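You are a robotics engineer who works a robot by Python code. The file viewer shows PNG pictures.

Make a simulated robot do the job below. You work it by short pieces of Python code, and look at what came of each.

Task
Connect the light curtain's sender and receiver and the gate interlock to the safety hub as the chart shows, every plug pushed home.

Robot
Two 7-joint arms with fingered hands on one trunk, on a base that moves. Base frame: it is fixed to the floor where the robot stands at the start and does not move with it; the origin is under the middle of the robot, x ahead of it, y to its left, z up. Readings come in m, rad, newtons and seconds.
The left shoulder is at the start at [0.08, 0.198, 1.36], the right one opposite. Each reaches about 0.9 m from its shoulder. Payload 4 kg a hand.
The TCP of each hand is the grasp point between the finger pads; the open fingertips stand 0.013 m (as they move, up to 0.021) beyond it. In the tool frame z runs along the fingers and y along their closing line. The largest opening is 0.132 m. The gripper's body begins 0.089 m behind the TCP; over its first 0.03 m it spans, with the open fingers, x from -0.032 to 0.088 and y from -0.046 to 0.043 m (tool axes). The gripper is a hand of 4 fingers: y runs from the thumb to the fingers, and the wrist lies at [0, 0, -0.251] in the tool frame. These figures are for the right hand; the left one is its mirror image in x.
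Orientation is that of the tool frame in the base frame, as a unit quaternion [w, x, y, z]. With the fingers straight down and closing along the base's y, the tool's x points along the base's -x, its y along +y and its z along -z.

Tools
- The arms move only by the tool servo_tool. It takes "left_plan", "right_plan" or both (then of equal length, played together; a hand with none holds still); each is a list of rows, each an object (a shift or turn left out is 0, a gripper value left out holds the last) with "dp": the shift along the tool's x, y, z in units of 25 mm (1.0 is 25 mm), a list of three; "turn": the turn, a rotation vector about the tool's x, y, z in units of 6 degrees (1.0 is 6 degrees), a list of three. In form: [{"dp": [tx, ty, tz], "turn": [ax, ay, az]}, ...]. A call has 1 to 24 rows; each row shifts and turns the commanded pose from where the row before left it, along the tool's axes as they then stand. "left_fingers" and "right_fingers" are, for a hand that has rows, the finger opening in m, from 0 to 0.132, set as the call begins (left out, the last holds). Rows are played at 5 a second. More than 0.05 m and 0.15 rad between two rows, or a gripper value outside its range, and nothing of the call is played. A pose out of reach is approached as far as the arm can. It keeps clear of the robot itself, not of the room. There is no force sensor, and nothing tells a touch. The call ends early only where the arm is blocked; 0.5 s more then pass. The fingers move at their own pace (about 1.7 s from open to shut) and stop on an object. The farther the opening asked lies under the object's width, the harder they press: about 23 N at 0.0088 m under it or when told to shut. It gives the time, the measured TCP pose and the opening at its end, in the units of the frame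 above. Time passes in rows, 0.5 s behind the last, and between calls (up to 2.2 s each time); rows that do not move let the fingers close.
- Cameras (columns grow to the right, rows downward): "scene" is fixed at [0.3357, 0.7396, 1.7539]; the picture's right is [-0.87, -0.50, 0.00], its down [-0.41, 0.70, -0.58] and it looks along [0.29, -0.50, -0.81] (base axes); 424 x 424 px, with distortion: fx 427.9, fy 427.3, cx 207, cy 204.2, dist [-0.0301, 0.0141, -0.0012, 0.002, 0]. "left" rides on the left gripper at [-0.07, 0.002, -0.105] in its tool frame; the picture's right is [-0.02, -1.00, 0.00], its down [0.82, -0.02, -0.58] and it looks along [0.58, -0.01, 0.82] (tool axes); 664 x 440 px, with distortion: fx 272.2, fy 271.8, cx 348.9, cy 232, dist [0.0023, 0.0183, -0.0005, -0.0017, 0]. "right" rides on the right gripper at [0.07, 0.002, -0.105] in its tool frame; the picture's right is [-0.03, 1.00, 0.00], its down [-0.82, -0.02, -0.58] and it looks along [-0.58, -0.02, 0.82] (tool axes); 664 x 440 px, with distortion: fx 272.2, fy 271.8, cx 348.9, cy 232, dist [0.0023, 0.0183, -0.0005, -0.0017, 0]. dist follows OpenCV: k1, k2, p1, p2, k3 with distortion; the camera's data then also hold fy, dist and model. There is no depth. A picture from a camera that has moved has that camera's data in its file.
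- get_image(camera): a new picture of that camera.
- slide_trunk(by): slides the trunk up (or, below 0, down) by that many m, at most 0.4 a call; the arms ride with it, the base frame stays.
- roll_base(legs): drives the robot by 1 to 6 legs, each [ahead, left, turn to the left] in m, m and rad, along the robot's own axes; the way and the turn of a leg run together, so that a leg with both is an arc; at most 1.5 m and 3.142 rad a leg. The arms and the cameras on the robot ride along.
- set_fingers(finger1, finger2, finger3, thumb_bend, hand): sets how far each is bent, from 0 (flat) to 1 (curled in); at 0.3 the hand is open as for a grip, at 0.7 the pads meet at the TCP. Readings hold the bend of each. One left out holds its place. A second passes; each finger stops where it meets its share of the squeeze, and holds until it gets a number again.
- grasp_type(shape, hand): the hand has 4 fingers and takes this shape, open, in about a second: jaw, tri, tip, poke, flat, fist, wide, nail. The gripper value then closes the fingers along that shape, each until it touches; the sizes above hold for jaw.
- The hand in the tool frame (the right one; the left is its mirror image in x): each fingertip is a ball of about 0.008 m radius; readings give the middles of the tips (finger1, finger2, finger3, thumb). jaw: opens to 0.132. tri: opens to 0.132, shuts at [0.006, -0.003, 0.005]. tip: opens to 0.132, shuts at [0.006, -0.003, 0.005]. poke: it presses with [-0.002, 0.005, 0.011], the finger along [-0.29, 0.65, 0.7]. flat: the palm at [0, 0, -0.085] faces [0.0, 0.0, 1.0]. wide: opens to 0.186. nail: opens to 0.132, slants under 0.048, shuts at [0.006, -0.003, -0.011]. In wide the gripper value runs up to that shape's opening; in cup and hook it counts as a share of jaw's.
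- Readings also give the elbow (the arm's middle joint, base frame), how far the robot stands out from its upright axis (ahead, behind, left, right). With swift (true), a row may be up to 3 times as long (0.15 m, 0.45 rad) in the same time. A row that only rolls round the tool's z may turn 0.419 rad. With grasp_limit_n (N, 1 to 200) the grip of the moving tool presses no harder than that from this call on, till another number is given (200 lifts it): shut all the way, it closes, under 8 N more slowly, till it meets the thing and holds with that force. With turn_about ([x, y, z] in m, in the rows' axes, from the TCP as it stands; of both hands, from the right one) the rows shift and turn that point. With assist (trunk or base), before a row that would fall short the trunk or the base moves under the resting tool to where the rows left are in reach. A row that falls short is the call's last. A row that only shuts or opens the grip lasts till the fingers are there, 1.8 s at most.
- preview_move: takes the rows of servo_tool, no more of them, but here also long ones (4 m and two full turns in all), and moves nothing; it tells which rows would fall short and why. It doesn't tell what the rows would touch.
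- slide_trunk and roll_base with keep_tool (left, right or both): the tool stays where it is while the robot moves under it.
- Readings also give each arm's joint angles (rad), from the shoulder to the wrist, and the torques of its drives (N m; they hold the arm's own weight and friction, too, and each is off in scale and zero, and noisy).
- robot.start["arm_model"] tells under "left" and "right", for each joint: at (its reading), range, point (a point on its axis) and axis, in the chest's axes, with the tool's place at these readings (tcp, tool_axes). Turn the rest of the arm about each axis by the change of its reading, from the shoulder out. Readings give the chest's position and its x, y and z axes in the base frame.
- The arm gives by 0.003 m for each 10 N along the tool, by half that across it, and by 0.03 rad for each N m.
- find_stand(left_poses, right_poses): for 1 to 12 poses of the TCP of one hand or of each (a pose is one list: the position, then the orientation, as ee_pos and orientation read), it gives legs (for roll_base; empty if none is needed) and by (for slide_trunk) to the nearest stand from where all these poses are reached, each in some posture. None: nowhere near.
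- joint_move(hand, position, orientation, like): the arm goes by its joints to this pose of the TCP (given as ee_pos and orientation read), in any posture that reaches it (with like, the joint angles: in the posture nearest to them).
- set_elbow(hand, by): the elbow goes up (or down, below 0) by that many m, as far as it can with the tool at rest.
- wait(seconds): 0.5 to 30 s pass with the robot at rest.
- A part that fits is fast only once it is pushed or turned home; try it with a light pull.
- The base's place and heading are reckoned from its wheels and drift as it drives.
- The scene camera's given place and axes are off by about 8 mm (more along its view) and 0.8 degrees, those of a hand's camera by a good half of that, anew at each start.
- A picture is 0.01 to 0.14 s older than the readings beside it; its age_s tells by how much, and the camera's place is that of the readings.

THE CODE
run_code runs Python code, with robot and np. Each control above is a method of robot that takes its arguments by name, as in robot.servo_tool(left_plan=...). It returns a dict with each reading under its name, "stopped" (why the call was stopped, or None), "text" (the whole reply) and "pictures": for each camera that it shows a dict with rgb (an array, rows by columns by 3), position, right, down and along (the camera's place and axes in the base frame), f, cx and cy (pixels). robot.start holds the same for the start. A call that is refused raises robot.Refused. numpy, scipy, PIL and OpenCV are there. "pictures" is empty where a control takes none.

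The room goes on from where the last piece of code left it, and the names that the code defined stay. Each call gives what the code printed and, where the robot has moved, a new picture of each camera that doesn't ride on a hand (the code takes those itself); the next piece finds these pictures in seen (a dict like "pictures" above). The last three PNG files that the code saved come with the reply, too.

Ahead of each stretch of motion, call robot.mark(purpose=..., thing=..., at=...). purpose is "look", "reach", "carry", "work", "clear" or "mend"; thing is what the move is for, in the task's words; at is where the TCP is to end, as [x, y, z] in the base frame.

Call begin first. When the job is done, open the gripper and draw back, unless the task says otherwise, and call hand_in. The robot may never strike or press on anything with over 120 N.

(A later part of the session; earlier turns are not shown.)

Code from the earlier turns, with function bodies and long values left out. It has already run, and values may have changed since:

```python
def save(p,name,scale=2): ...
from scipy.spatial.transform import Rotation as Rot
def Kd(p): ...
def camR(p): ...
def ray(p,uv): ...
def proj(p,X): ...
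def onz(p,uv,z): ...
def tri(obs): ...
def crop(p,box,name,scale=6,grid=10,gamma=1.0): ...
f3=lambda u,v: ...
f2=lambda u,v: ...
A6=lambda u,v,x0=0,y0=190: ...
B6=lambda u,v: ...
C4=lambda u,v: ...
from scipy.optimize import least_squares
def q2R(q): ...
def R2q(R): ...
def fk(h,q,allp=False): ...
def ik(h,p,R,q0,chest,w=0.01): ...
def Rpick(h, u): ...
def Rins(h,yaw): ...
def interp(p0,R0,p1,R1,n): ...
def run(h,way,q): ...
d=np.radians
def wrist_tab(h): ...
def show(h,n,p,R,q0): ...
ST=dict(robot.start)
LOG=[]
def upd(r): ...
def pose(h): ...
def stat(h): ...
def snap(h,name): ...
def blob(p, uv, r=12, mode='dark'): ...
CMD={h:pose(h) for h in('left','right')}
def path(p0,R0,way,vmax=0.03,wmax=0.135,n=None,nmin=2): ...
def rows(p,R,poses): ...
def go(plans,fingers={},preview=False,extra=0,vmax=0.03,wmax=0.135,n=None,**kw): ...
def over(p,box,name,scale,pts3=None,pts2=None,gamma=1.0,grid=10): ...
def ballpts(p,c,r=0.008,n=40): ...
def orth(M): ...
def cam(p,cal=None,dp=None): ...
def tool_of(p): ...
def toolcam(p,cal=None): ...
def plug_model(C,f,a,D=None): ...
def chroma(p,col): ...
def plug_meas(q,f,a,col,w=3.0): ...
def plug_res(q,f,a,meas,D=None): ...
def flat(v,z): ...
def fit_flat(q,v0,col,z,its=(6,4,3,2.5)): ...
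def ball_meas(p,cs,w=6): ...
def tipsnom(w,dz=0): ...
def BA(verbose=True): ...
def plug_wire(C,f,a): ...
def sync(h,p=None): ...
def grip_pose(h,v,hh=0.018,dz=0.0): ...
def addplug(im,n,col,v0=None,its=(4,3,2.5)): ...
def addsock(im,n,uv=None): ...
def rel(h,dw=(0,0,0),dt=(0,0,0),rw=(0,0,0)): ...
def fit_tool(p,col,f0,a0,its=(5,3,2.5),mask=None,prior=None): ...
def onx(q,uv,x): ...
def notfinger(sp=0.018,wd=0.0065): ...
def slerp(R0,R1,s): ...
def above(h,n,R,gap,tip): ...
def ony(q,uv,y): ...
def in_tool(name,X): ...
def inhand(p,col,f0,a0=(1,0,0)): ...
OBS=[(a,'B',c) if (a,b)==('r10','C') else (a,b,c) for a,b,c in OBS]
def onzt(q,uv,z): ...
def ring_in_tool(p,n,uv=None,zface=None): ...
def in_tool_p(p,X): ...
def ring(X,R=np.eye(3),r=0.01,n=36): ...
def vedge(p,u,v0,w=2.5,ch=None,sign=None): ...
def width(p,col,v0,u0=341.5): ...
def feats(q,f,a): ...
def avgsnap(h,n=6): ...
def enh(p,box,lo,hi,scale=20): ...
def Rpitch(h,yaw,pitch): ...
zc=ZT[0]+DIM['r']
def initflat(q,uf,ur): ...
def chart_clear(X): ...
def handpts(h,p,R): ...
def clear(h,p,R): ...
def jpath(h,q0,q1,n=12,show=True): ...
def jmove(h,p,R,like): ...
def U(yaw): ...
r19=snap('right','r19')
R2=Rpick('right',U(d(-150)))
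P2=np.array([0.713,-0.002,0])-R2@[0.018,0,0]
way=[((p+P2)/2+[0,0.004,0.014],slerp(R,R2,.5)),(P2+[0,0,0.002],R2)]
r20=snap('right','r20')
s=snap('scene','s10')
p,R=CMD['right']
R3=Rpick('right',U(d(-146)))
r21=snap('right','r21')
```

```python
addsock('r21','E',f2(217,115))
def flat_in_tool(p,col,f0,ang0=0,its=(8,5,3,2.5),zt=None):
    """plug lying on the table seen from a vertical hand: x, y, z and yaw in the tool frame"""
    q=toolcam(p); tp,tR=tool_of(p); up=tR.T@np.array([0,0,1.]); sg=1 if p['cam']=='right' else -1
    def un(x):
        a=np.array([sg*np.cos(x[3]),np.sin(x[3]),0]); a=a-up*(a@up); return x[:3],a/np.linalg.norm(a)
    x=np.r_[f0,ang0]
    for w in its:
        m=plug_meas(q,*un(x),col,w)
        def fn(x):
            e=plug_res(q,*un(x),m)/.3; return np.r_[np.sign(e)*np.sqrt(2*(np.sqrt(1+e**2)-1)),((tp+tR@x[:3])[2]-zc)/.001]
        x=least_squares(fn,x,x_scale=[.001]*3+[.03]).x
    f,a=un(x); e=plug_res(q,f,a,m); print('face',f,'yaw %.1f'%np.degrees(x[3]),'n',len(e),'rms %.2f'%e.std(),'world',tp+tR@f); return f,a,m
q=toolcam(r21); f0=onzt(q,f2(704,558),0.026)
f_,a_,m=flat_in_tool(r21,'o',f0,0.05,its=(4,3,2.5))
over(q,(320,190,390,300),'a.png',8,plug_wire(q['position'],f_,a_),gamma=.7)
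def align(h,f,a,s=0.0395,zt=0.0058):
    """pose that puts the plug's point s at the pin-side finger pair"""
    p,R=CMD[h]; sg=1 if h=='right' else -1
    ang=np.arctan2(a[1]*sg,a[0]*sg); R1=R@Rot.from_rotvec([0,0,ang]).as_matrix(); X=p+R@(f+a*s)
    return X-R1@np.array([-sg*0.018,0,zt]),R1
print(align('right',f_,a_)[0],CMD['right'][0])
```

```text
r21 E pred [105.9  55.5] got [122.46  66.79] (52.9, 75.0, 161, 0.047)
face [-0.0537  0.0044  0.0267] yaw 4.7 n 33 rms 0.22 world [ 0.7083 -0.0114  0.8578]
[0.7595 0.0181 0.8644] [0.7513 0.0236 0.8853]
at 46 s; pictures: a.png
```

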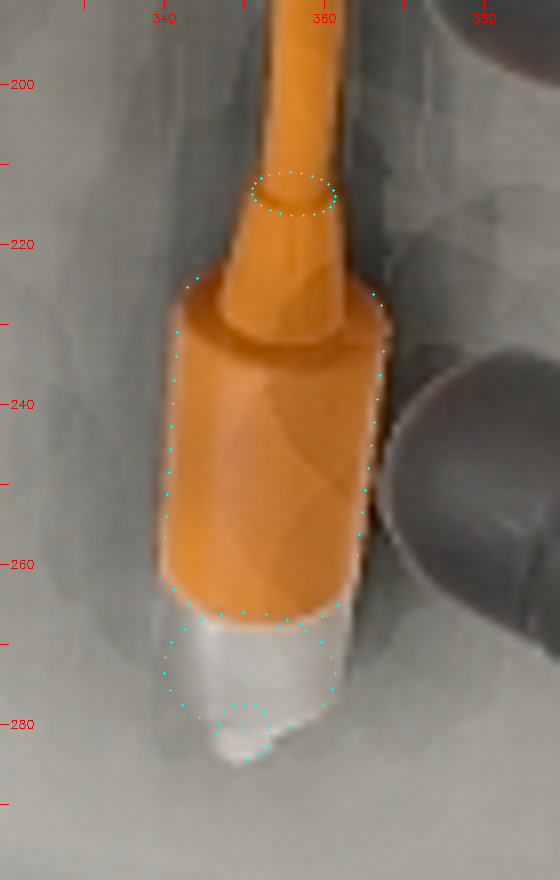

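```python
OBS=[o for o in OBS if o[0]!='r21']
robot.mark(purpose='reach',thing="the orange lead's plug for the safety hub",at=[0.7595,0.018,0.864])
w=align('right',f_,a_,zt=0.0055)
r=go({'right':[(w[0]+[0,0,0.012],w[1]),w]},vmax=0.012)
r22=snap('right','r22'); q=toolcam(r22)
f_,a_,m=flat_in_tool(r22,'o',(-0.0575,0,0.0058),0,its=(5,3,2.5))
over(q,(290,170,400,320),'a.png',7,plug_wire(q['position'],f_,a_),gamma=.7)
```

```text
right err mm [0.4 1.7 1.8] deg [0.05 0.25 0.  ]
right t 46.9 p [0.7599 0.0198 0.8659] z [-0.0044  0.0009 -1.    ] x [ 0.8721  0.4893 -0.0034] w 0.0255 
  q [-0.045, -0.113, 1.396, 0.243, 0.586, -1.852, 1.688] tau [-0.56, 11.57, 12.54, 5.16, 0.12, 0.0, 0.04] elbow [0.4569, 0.0037, 1.1666] chest [0.2262, 0.1968, 1.3453] 
  tips [[0.0184, 0.0212, 0.0051], [-0.0182, 0.0203, 0.0053], [-0.0179, -0.0213, 0.0044], [0.0186, -0.0211, 0.0048]] [0.62, 0.62, 0.62, 0.62]
face [-0.0576  0.      0.007 ] yaw 0.0 n 33 rms 0.20 world [ 0.7093 -0.0101  0.8566]
at 47 s; pictures: scene, a.png
```

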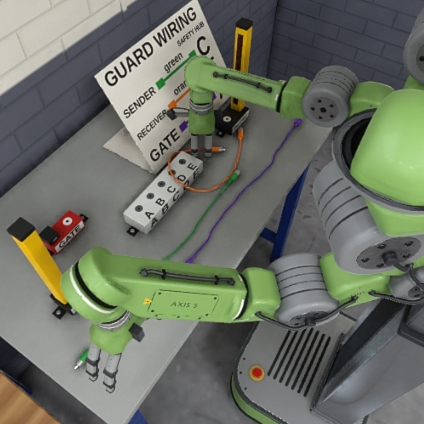

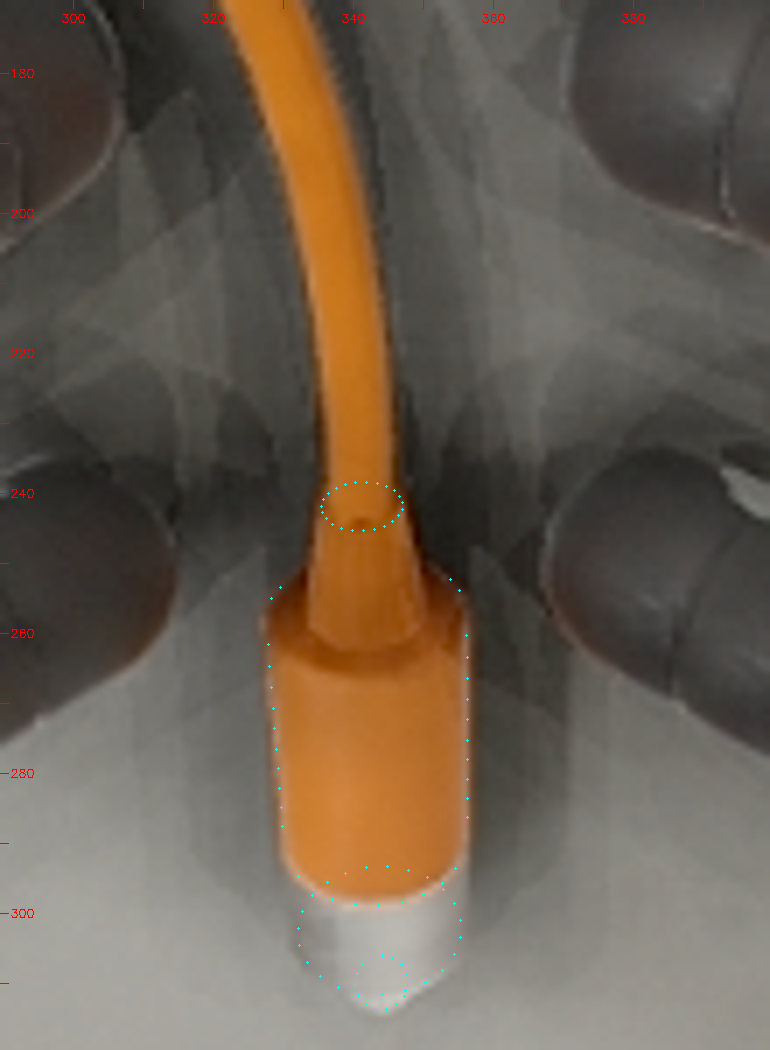

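```python
W22=CMD['right']
r=go({'right':[rel('right',dw=(0,0,0.05))]},vmax=0.025)
r=upd(robot.grasp_type(shape='nail',hand='right')); stat('right')
r23=snap('right','r23')
r=go({'right':[rel('right',dw=(0,0,-0.005))]},{'right':0.025},n=1,extra=5)
r24=snap('right','r24'); save(r23,'a.png',1); save(r24,'r.png')
```

```text
right err mm [0.6 1.  1.2] deg [-0.03  0.11  0.  ]
right t 48.1 p [0.7601 0.0191 0.9153] z [-0.0019 -0.0005 -1.    ] x [ 0.8721  0.4893 -0.0019] w 0.0257 
  q [-0.047, -0.138, 1.543, 0.215, 0.653, -1.983, 1.754] tau [-0.6, 12.42, 12.86, 5.84, 0.12, -0.08, 0.06] elbow [0.4534, 0.0048, 1.19] chest [0.2264, 0.1968, 1.3452] 
  tips [[0.0184, 0.0212, 0.0051], [-0.0173, 0.0218, 0.0054], [-0.0179, -0.0213, 0.0044], [0.0186, -0.0211, 0.0048]] [0.62, 0.62, 0.62, 0.62]
right t 49.0 p [0.7603 0.0192 0.9151] z [-0.0044  0.0009 -1.    ] x [ 0.8721  0.4893 -0.0034] w 0.1316 
  q [-0.047, -0.136, 1.541, 0.215, 0.653, -1.983, 1.754] tau [-0.16, 12.25, 13.08, 6.16, 0.04, 0.02, 0.01] elbow [0.4534, 0.0048, 1.19] chest [0.2265, 0.1968, 1.3453] 
  tips [[0.0178, 0.073, 0.0064], [-0.0178, 0.0728, 0.0056], [-0.0179, -0.0728, 0.006], [0.0184, -0.0739, 0.0066]] [0.31, 0.31, 0.31, 0.31]
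right err mm [-1.1  0.9  0.3] deg [0.05 0.25 0.  ]
right t 50.6 p [0.7584 0.019  0.9094] z [-0.0044  0.0009 -1.    ] x [ 0.8721  0.4893 -0.0034] w 0.0471 
  q [-0.047, -0.141, 1.518, 0.239, 0.651, -1.979, 1.752] tau [-0.19, 12.3, 13.05, 6.19, 0.08, 0.02, 0.01] elbow [0.4544, 0.0058, 1.1839] chest [0.2265, 0.1968, 1.3453] 
  tips [[0.0178, 0.023, -0.0112], [-0.0177, 0.0262, -0.0102], [-0.0176, -0.0251, -0.0108], [0.0187, -0.0361, -0.0044]] [0.65, 0.64, 0.65, 0.4]
at 51 s; pictures: scene, a.png, r.png
```

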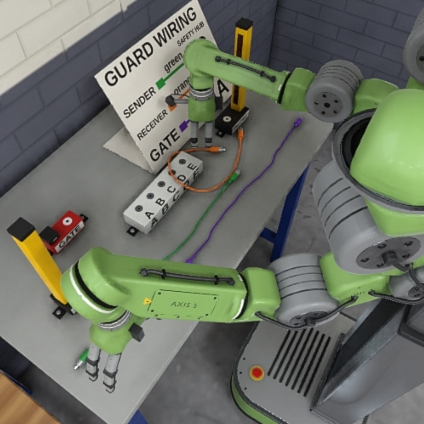

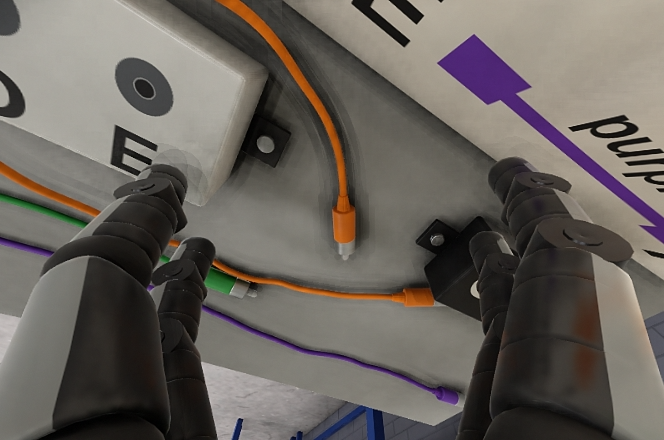

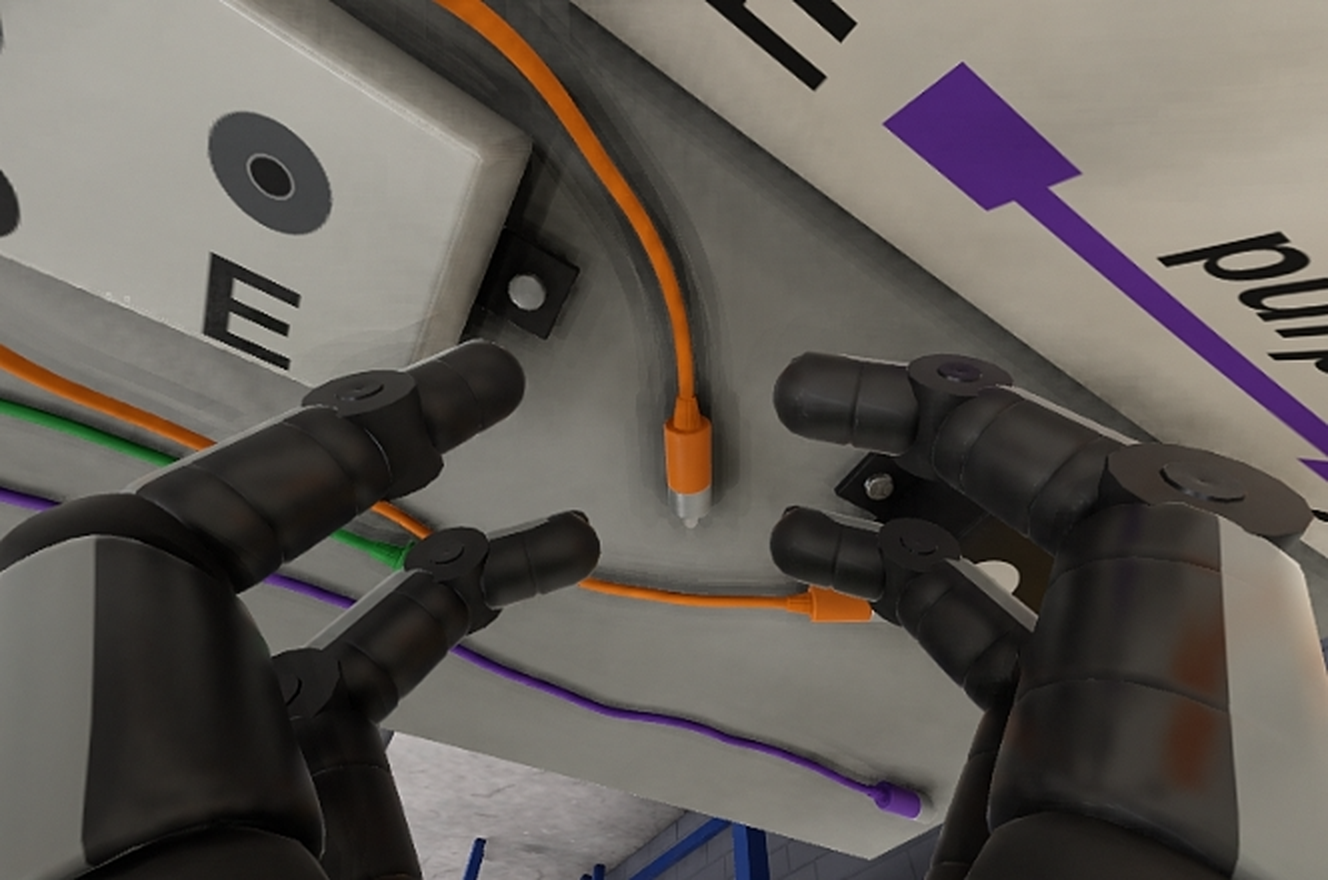

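```python
r=upd(robot.wait(seconds=0.5)); stat('right')
r25=snap('right','r25'); pa=avgsnap('right'); crop(pa,(240,160,440,300),'a.png',6,gamma=.55); save(r25,'r.png')
s=avgsnap('scene'); crop(s,(175,95,235,160),'b.png',15,gamma=.7)
```

```text
right t 51.4 p [0.7584 0.019  0.9094] z [-0.0044  0.0009 -1.    ] x [ 0.8721  0.4893 -0.0034] w 0.0248 
  q [-0.047, -0.141, 1.518, 0.239, 0.651, -1.979, 1.752] tau [-0.24, 12.27, 13.18, 6.13, 0.04, 0.02, 0.01] elbow [0.4544, 0.0058, 1.1839] chest [0.2265, 0.1968, 1.3453] 
  tips [[0.018, 0.0187, -0.0112], [-0.018, 0.019, -0.0113], [-0.0177, -0.0187, -0.0105], [0.0175, -0.0205, -0.0107]] [0.69, 0.69, 0.69, 0.52]
at 51 s; pictures: scene, a.png, r.png, b.png
```

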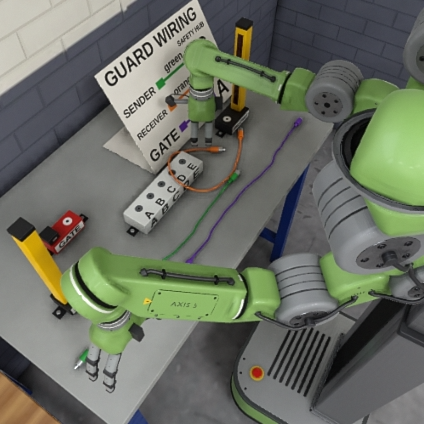

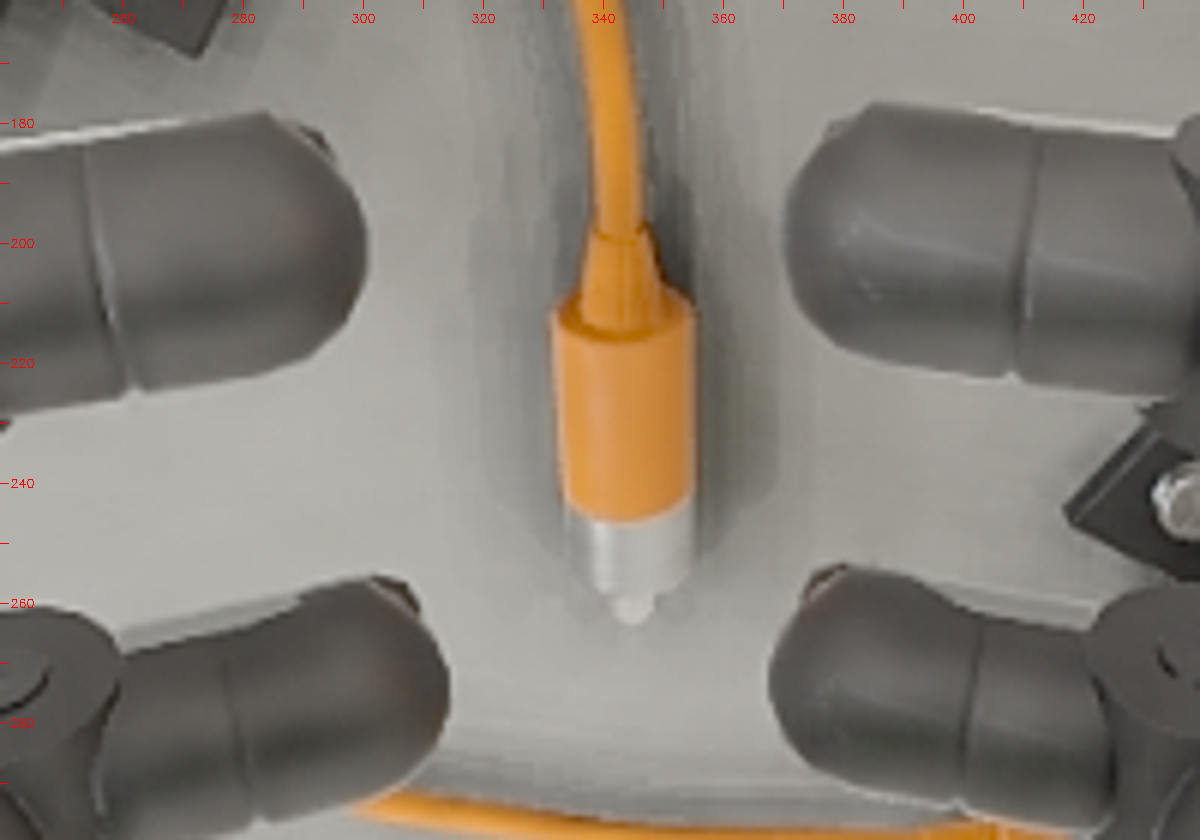

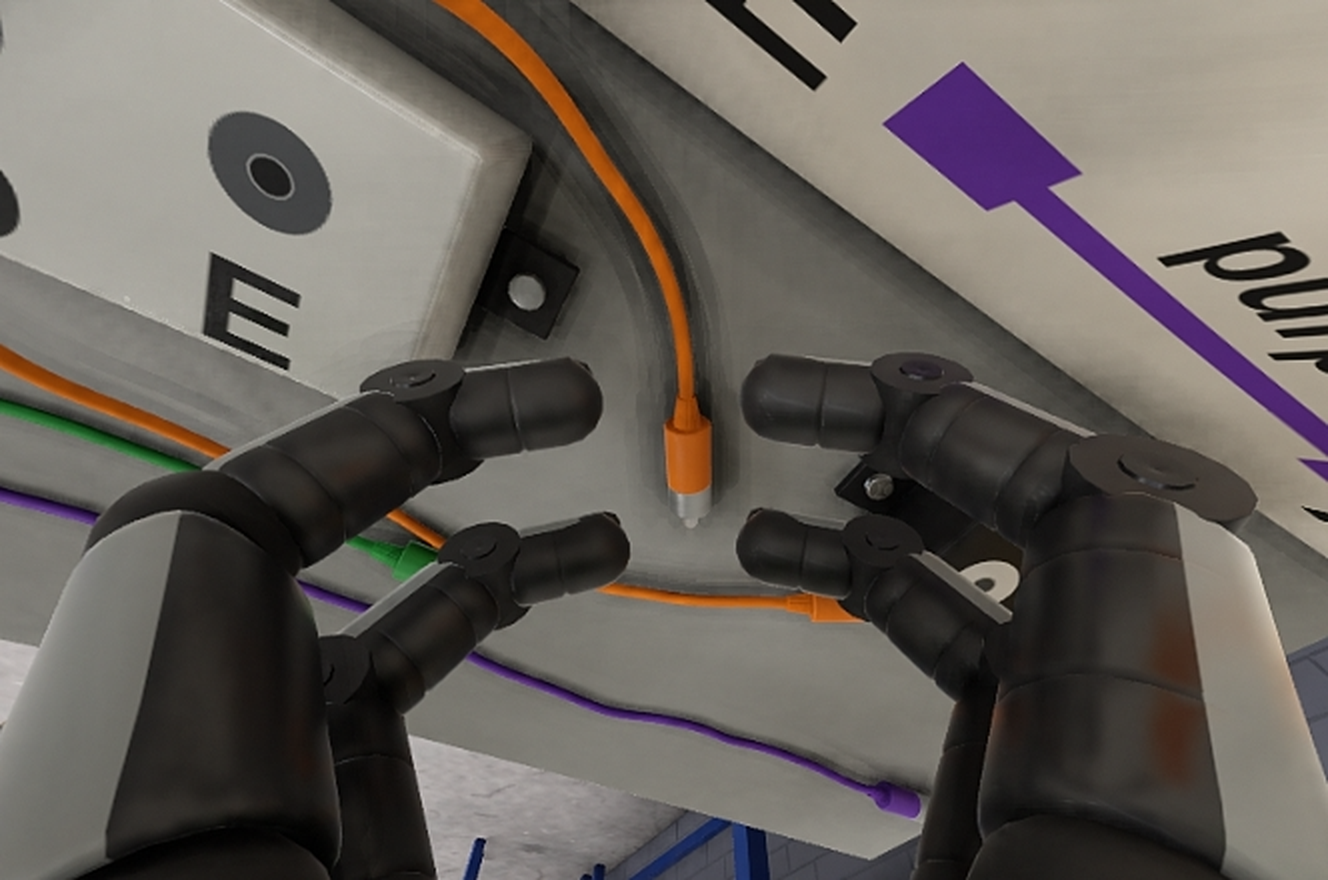

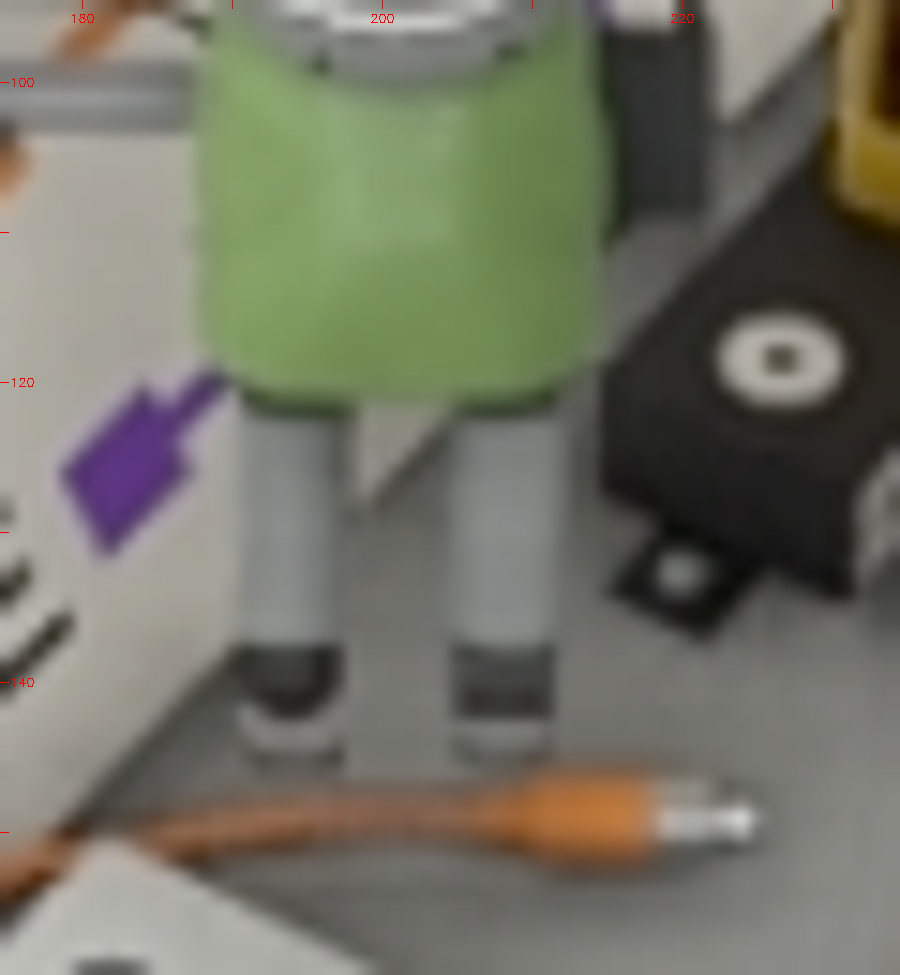

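```python
q=toolcam(r25)
for n,uv in[('knuckle disc',(1157,467)),('disc outer',(1256,495)),('distal disc',(921,370)),('distal outer',(973,375))]: print(n,[onx(q,f2(*uv),x) for x in(0.028,0.030)])
for n,uv in[('distal disc low',(881,540))]: print(n,[onx(q,f2(*uv),x) for x in(-0.008,-0.009)])
for n,uv in[('nail L',(307,258.5)),('nail R',(375,257))]: print(n,[onx(q,uv,x) for x in(-0.018,-0.015)])
for n,uv in[('nail L',(293,182.5)),('nail R',(377.5,181))]: print(n,[onx(q,uv,x) for x in(0.018,0.021)])
for uv in[(495,150),(400,385)]: X=onz(cam(r25),f2(*uv),0.889); print('hub end',X,W22[1].T@(X-W22[0]))
f_,a_,m=flat_in_tool(r25,'o',(-0.0565,0,0.051),0,its=(5,3,2.5))
```

```text
knuckle disc [array([ 0.028 ,  0.0566, -0.0479]), array([ 0.03  ,  0.0538, -0.0507])]
disc outer [array([ 0.028 ,  0.0628, -0.0533]), array([ 0.03  ,  0.0596, -0.0558])]
distal disc [array([ 0.028 ,  0.0391, -0.0207]), array([ 0.03  ,  0.0372, -0.0249])]
distal outer [array([ 0.028 ,  0.0463, -0.0229]), array([ 0.03 ,  0.044, -0.027])]
distal disc low [array([-0.008 ,  0.0391, -0.0207]), array([-0.009 ,  0.0396, -0.0196])]
nail L [array([-0.018 , -0.0161, -0.0003]), array([-0.015 , -0.0154, -0.0039])]
nail R [array([-0.018 ,  0.0159, -0.0003]), array([-0.015 ,  0.0155, -0.0039])]
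nail L [array([ 0.018 , -0.0188,  0.0058]), array([ 0.021 , -0.0174, -0.0008])]
nail R [array([0.018 , 0.0162, 0.0056]), array([ 0.021 ,  0.0154, -0.0011])]
hub end [0.7902 0.075  0.889 ] [ 0.0547 -0.0345 -0.0249]
hub end [0.7316 0.0808 0.889 ] [ 0.0064 -0.0684 -0.0249]
face [-0.0572  0.0004  0.0517] yaw 0.1 n 33 rms 0.16 world [ 0.7083 -0.0096  0.8575]
at 51 s; pictures: none, as the robot has not moved
```

```python
w=align('right',f_,a_,s=0.022,zt=-0.0065)
r=go({'right':[(w[0]+[0,0,0.03],w[1]),w]},vmax=0.018)
r26=snap('right','r26'); q=toolcam(r26)
f_,a_,m=flat_in_tool(r26,'o',(-0.04,0,-0.0065),0,its=(5,3,2.5))
over(q,(290,170,400,320),'a.png',7,plug_wire(q['position'],f_,a_),gamma=.6)
```

```text
right err mm [0.8 0.5 0.4] deg [0.05 0.25 0.13]
right t 52.8 p [0.7455 0.0097 0.8513] z [-0.0044  0.0009 -1.    ] x [ 0.8721  0.4893 -0.0034] w 0.025 
  q [-0.026, -0.188, 1.415, 0.281, 0.576, -1.831, 1.658] tau [-0.48, 11.33, 13.13, 6.3, -0.03, 0.09, -0.02] elbow [0.4417, 0.0034, 1.1596] chest [0.226, 0.1962, 1.3465] 
  tips [[0.0183, 0.0205, -0.0112], [-0.0179, 0.0199, -0.0101], [-0.0181, -0.0201, -0.0112], [0.0175, -0.0205, -0.0107]] [0.68, 0.68, 0.68, 0.52]
face [-0.0405 -0.0012 -0.0055] yaw 0.3 n 33 rms 0.26 world [ 0.7085 -0.0106  0.857 ]
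at 53 s; pictures: scene, a.png
```

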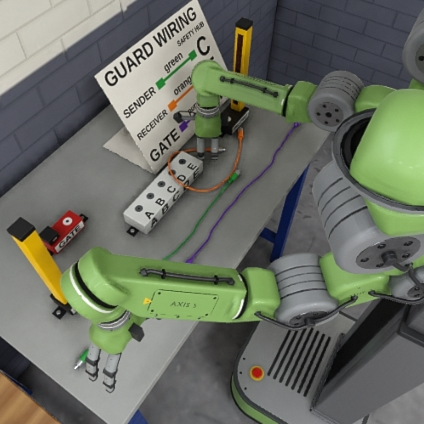

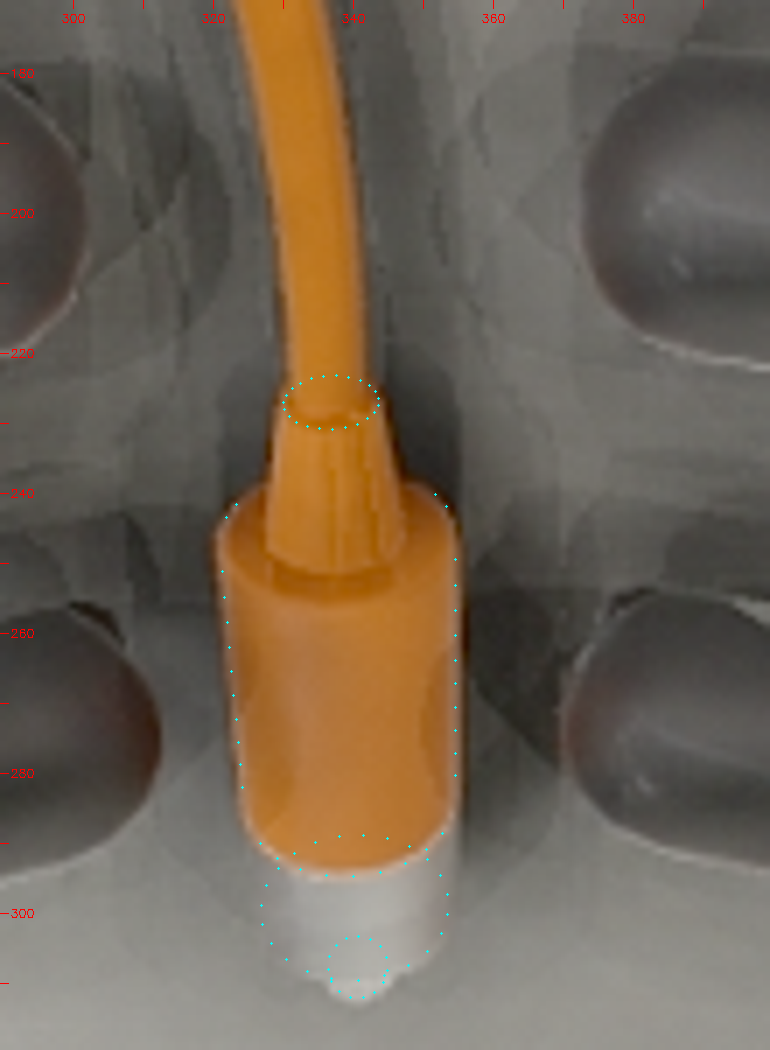

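```python
r=go({'right':[rel('right',dt=(0,-0.001,0.0045))]},n=2)
r27=snap('right','r27')
f_,a_,m=flat_in_tool(r27,'o',(-0.0405,0,-0.009),0,its=(5,3,2.5))
```

```text
right err mm [ 0.4 -0.1  0.9] deg [-0.03  0.11  0.13]
right t 53.6 p [0.7446 0.01   0.8473] z [-0.0019 -0.0005 -1.    ] x [ 0.8721  0.4893 -0.0019] w 0.025 
  q [-0.028, -0.194, 1.408, 0.284, 0.569, -1.815, 1.651] tau [-0.32, 11.89, 12.86, 6.03, 0.03, 0.05, 0.01] elbow [0.4447, -0.0002, 1.1557] chest [0.2256, 0.1962, 1.3465] 
  tips [[0.0183, 0.0205, -0.0112], [-0.0179, 0.0199, -0.0101], [-0.0181, -0.0201, -0.0112], [0.0175, -0.0205, -0.0107]] [0.68, 0.68, 0.68, 0.52]
face [-0.0396 -0.0003 -0.0101] yaw -0.2 n 33 rms 0.21 world [ 0.7087 -0.01    0.8581]
at 54 s; pictures: scene
```

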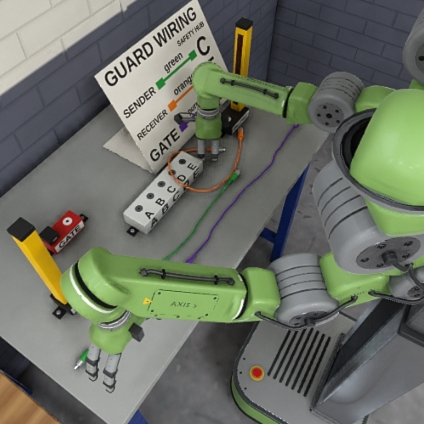

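```python
r=go({'right':[rel('right',dt=(0,0,0.0015))]},{'right':0.0},n=1,extra=5,grasp_limit_n=8)
r28=snap('right','r28'); q=toolcam(r28)
f_,a_,m,res,sd=inhand(r28,'o',(-.04,0,-.011)); print(f_,a_,res.round(1),sd)
over(q,(290,170,400,330),'a.png',7,plug_wire(q['position'],f_,a_),gamma=.6)
```

```text
right err mm [0.7 0.1 2.4] deg [-0.11 -0.03  0.15]
right t 55.3 p [0.7449 0.0102 0.8473] z [ 0.0005 -0.0019 -1.    ] x [ 0.8719  0.4897 -0.0005] w 0.0061 
  q [-0.026, -0.192, 1.407, 0.286, 0.569, -1.812, 1.649] tau [-0.17, 10.51, 11.17, 4.8, 0.13, 0.02, -0.03] elbow [0.4423, 0.0063, 1.1589] chest [0.2262, 0.1979, 1.3462] 
  tips [[0.0175, 0.0079, -0.01], [-0.0179, 0.0145, -0.0107], [-0.0184, -0.0162, -0.0112], [0.0177, -0.0088, -0.0098]] [0.74, 0.72, 0.71, 0.6]
[-0.0392 -0.001  -0.0102] [ 0.9993  0.0136 -0.0343] [-0.2  0.  -0.  -0.2  0.1 -0.  -0.1 -0.   0.1  0.1  0.   0.1 -0.1  0.
 -0.   0.2 -0.1] [0.0005 0.0001 0.0003 0.004  0.0139]
at 55 s; pictures: scene, a.png
```

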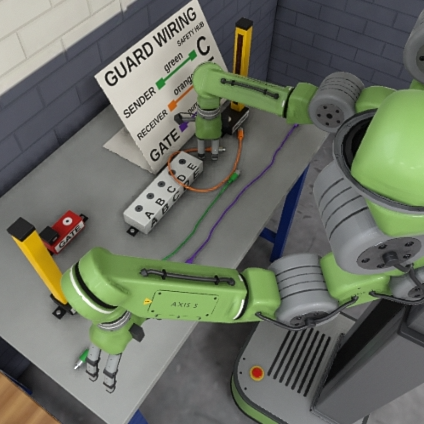

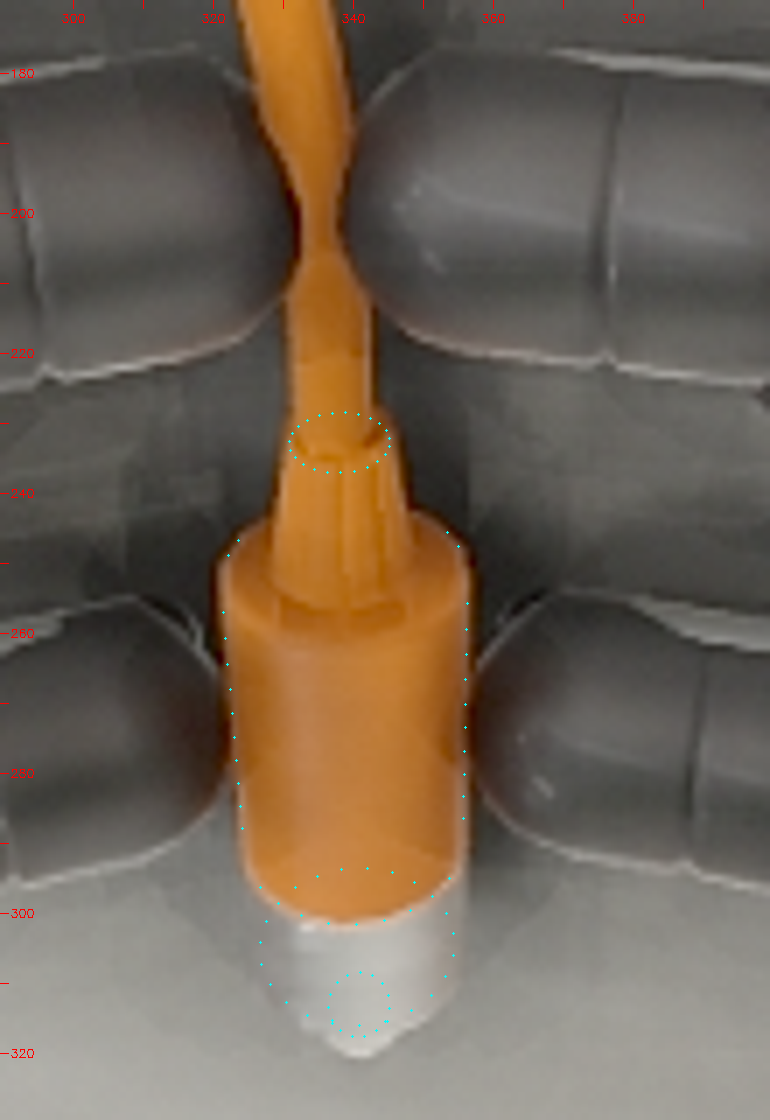

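```python
p,R=CMD['right']; RE=Rins('right',d(30)); tip_t=np.array([-0.0485,-0.0005,-0.0103])
w1=above('right','E',RE,0.02,tip_t); print(w1[0])
way=[(p+[0,0,0.035],R),((0.745,0.04,0.965),slerp(R,RE,.55)),(w1[0]+[-0.008,-0.012,0.012],RE),w1]
go({'right':way},preview=True)
```

```text
[0.7754 0.114  0.9585]
16 rows every row is in reach
right fingertips at the last pose, as now bent (base frame): [[0.769, 0.103, 0.977], [0.772, 0.098, 0.941], [0.758, 0.12, 0.941], [0.761, 0.117, 0.977]]
at 56 s; pictures: scene
```

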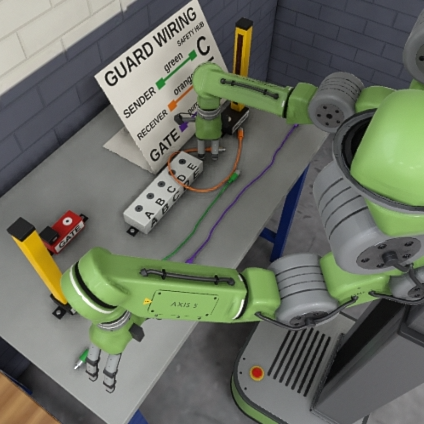

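```python
robot.mark(purpose='carry',thing="the orange plug, to socket E of the safety hub",at=[0.775,0.114,0.93])
r=go({'right':way})
r29=snap('right','r29'); save(r29,'r.png'); q=toolcam(r29)
f_,a_,m,res,sd=inhand(r29,'o',(-.04,0,-.011)); print(f_,a_,res.round(1),sd)
over(q,(290,200,400,370),'a.png',6,plug_wire(q['position'],f_,a_),gamma=.6)
s=snap('scene','s11'); crop(s,(125,90,275,215),'b.png',7,gamma=0.7)
```

```text
STOPPED: stopped in row 8 (right hand): the arm was blocked; the commanded pose is now the measured one
right err mm [-29.5 -84.5 -25.2] deg [-29.73  52.29  -0.51]
right t 59.0 p [0.7459 0.0295 0.9333] z [ 0.433   0.2453 -0.8674] x [0.7561 0.425  0.4977] w 0.0047 
  q [0.091, -0.834, 1.679, 0.853, 0.744, -1.51, 1.375] tau [-0.32, 5.75, 12.67, 6.81, 0.39, 0.57, 0.03] elbow [0.3291, -0.0025, 1.1488] chest [0.227, 0.197, 1.3456] 
  tips [[0.0175, 0.0074, -0.0103], [-0.0179, 0.0119, -0.011], [-0.0177, -0.0135, -0.0122], [0.0184, -0.009, -0.0111]] [0.75, 0.73, 0.72, 0.6]
[-0.0393 -0.0005 -0.011 ] [ 0.9997 -0.0059 -0.0232] [ 0.  -0.2  0.  -0.1 -0.   0.1 -0.1 -0.1  0.1  0.1  0.   0.1 -0.1  0.1
 -0.   0.1 -0.2] [0.0005 0.0001 0.0002 0.0039 0.0143]
at 59 s; pictures: scene, r.png, a.png, b.png
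```

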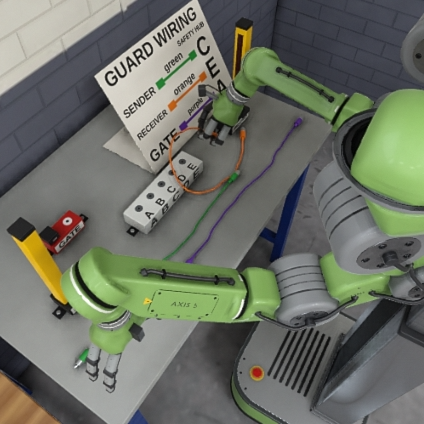

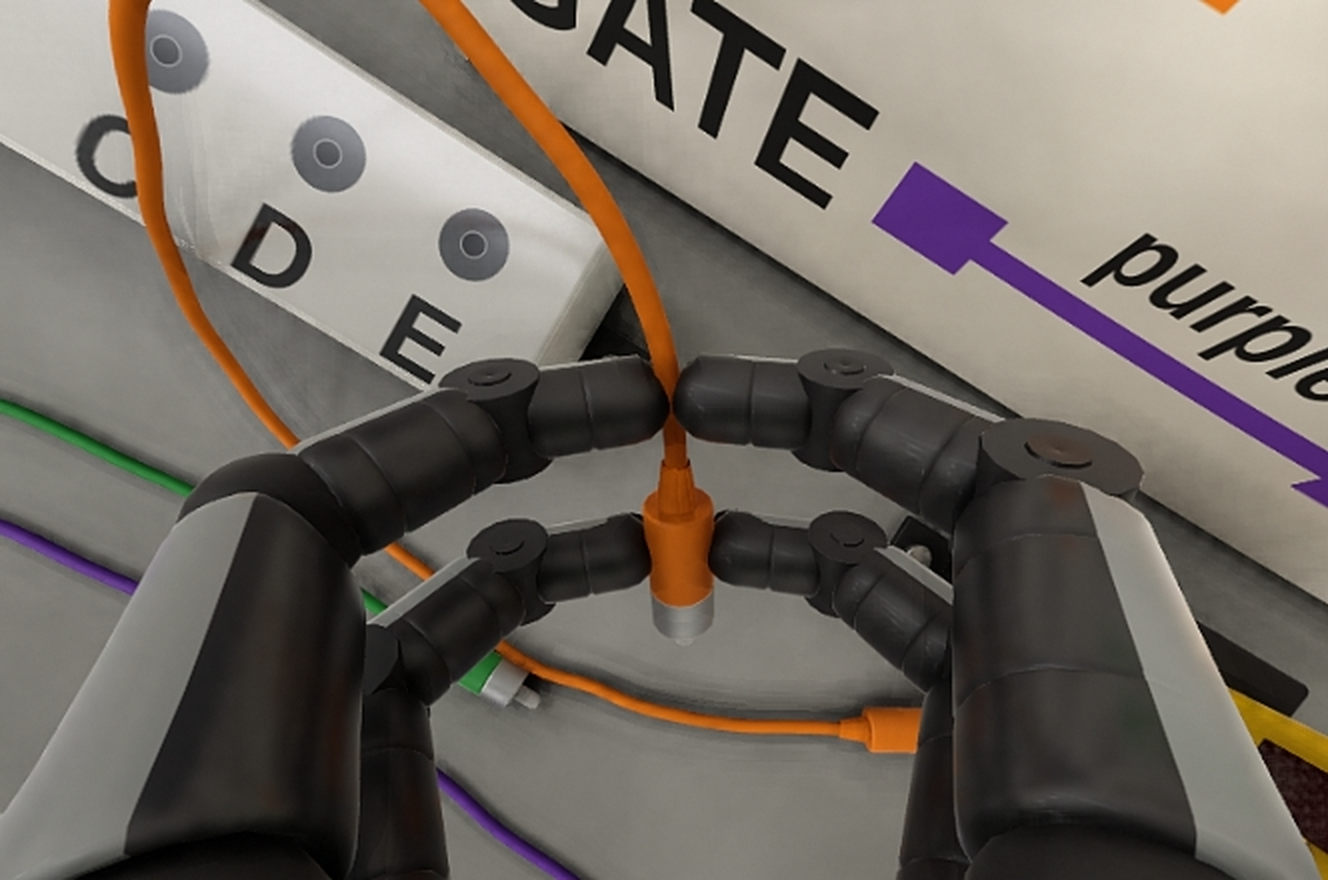

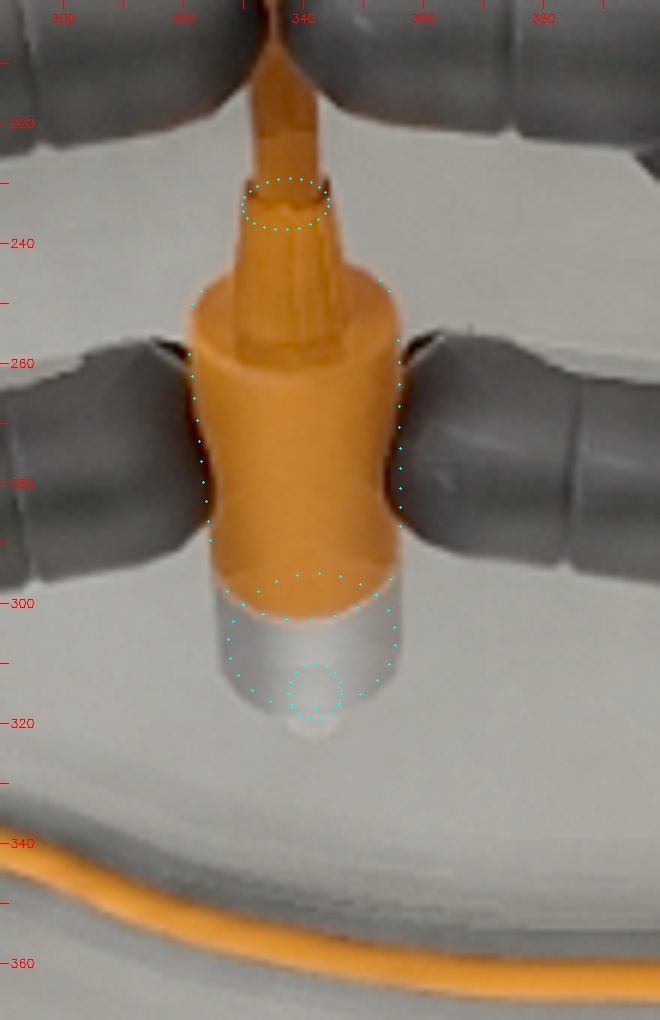

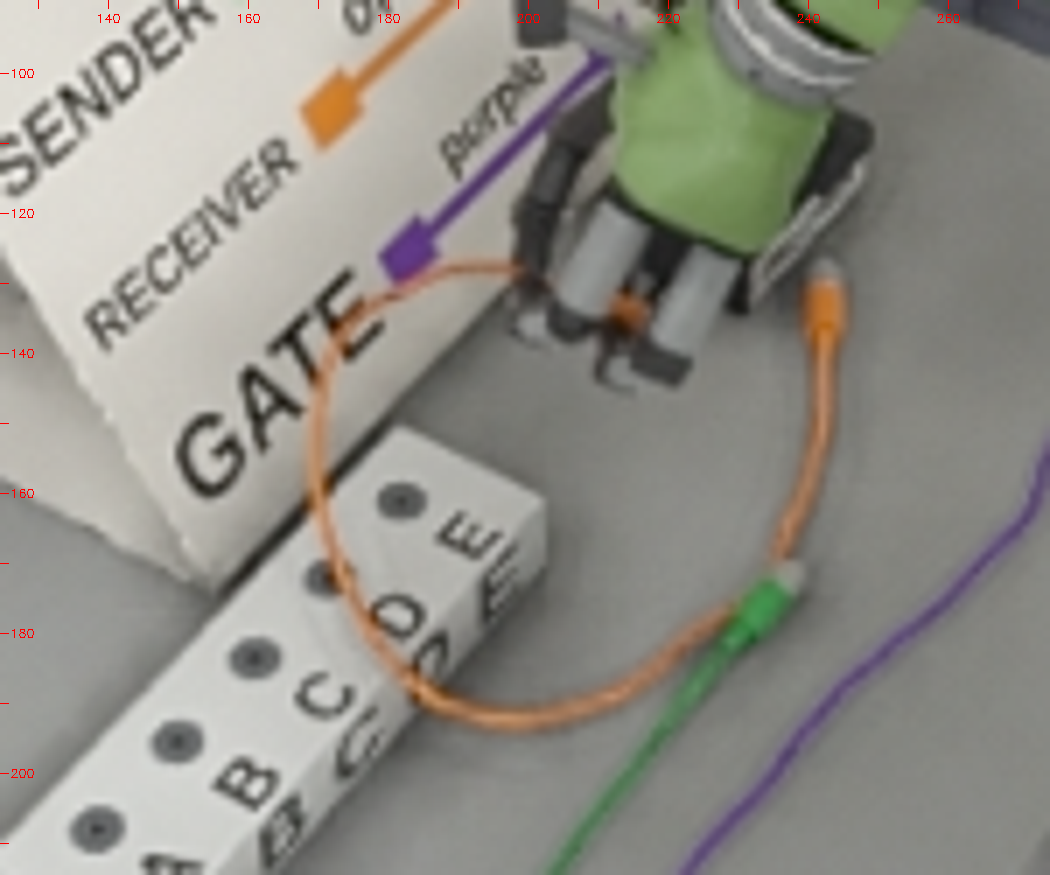

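```python
print(LOG[-1][:400])
sync('right',r29)
robot.mark(purpose='carry',thing="the orange plug, to socket E of the safety hub",at=[0.775,0.114,0.93])
r=upd(robot.set_elbow(hand='right',by=-0.07)); stat('right'); sync('right')
p,R=CMD['right']
way=[((0.75,0.06,0.965),slerp(R,RE,.5)),(w1[0]+[-0.006,-0.012,0.01],RE),w1]
go({'right':way},preview=True)
q=np.array(ST['right_joint angles']); chest=np.array(ST['chest position'])
for pp,RR in path(p,R,way):
    q,e=ik('right',pp,RR,q,chest); print(q.round(2),round(e,4),clear('right',pp,RR).round(3))
```

```text
t: 59.0
left_ee_pos: [0.5725, 0.5959, 0.9865]
left_orientation: [-0.001, 0.001, 1.0, 0.0]
left_width: 0.1318
left_shape: jaw
left_bend: [0.3, 0.3, 0.3, 0.3]
left_fingertips: [[-0.0179, 0.0741, 0.005], [0.0176, 0.0737, 0.0051], [0.018, -0.0738, 0.0054], [-0.0176, -0.0746, 0.0051]]
left_joint angles: [0.648, -0.702, 1.58, 1.141, 1.164, -2.719, 2.087]
left_joint torques: [-0.63, 9.1, 10.09, 4.79, -0.
right t 60.3 p [0.7453 0.0296 0.9342] z [ 0.4347  0.2456 -0.8664] x [0.7552 0.4247 0.4993] w 0.0047 
  q [0.091, -0.834, 1.679, 0.853, 0.744, -1.51, 1.377] tau [-0.2, 6.42, 12.85, 6.67, 0.37, 0.51, 0.03] elbow [0.3291, -0.0025, 1.1488] chest [0.2261, 0.1971, 1.3456] 
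  tips [[0.0175, 0.0074, -0.0103], [-0.0179, 0.0119, -0.011], [-0.0177, -0.0135, -0.0122], [0.0184, -0.009, -0.0111]] [0.75, 0.73, 0.72, 0.6]
10 rows every row is in reach
right fingertips at the last pose, as now bent (base frame): [[0.77, 0.103, 0.977], [0.771, 0.098, 0.941], [0.757, 0.12, 0.94], [0.761, 0.116, 0.976]]
[ 0.1  -0.87  1.66  0.91  0.76 -1.46  1.33] 0.0 [0.07  0.09  0.063]
[ 0.13 -0.94  1.62  1.01  0.81 -1.34  1.23] 0.0001 [0.074 0.1   0.068]
[ 0.15 -1.    1.56  1.1   0.89 -1.21  1.1 ] 0.0001 [0.078 0.108 0.074]
[ 0.17 -1.02  1.48  1.17  1.   -1.09  0.95] 0.0001 [0.083 0.113 0.081]
[ 0.18 -1.01  1.38  1.21  1.13 -0.97  0.78] 0.0001 [0.084 0.119 0.085]
[ 0.17 -0.95  1.25  1.24  1.31 -0.87  0.58] 0.0001 [0.079 0.126 0.086]
[ 0.15 -0.87  1.1   1.26  1.52 -0.79  0.36] 0.0001 [0.074 0.133 0.087]
[ 0.12 -0.76  0.93  1.27  1.78 -0.74  0.1 ] 0.0002 [0.069 0.141 0.076]
[ 0.08 -0.67  0.8   1.27  1.99 -0.72 -0.1 ] 0.0001 [0.063 0.149 0.056]
[ 0.04 -0.63  0.77  1.25  2.02 -0.69 -0.15] 0.0 [0.056 0.154 0.048]
at 60 s; pictures: scene
```

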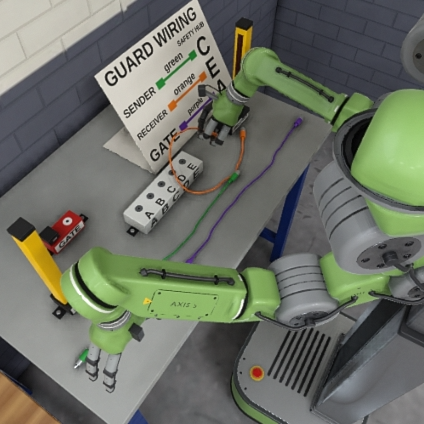

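```python
print(r['text'][-700:]); print('---'); print(LOG[-1][-600:])
s=snap('scene','s12'); save(s,'scene.png',3)
```

```text
, 0.0296, 0.9342]
right_orientation: [-0.066, 0.935, 0.245, 0.25]
right_width: 0.0047
right_shape: nail
right_bend: [0.75, 0.73, 0.72, 0.6]
right_fingertips: [[0.0175, 0.0074, -0.0103], [-0.0179, 0.0119, -0.011], [-0.0177, -0.0135, -0.0122], [0.0184, -0.009, -0.0111]]
right_joint angles: [0.091, -0.834, 1.679, 0.853, 0.744, -1.51, 1.377]
right_joint torques: [-0.2, 6.42, 12.85, 6.67, 0.37, 0.51, 0.03]
right_elbow: [0.3291, -0.0025, 1.1488]
trunk travel left (down, up): [-0.756, 0.084]
robot x, y, heading: [0.224, 0.194, -0.002]
stands out: [0.557, 0.275, 0.483, 0.285]
chest position: [0.2261, 0.1971, 1.3456]
chest axes: [[1.0, -0.0032, -0.0013], [0.0032, 1.0, -0.0003], [0.0013, 0.0003, 1.0]]
---
-0.0111]]
right_joint angles: [0.091, -0.834, 1.679, 0.853, 0.744, -1.51, 1.375]
right_joint torques: [-0.32, 5.75, 12.67, 6.81, 0.39, 0.57, 0.03]
right_elbow: [0.3291, -0.0025, 1.1488]
right joints allow a turn about the tool's z of: [1.571, -4.538]
trunk travel left (down, up): [-0.756, 0.084]
robot x, y, heading: [0.224, 0.194, -0.002]
stands out: [0.557, 0.275, 0.483, 0.285]
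chest position: [0.227, 0.197, 1.3456]
chest axes: [[1.0, -0.0033, -0.0021], [0.0033, 1.0, -0.0003], [0.0021, 0.0003, 1.0]]
stopped in row 8 (right hand): the arm was blocked; the commanded pose is now the measured one
at 60 s; pictures: scene.png
```

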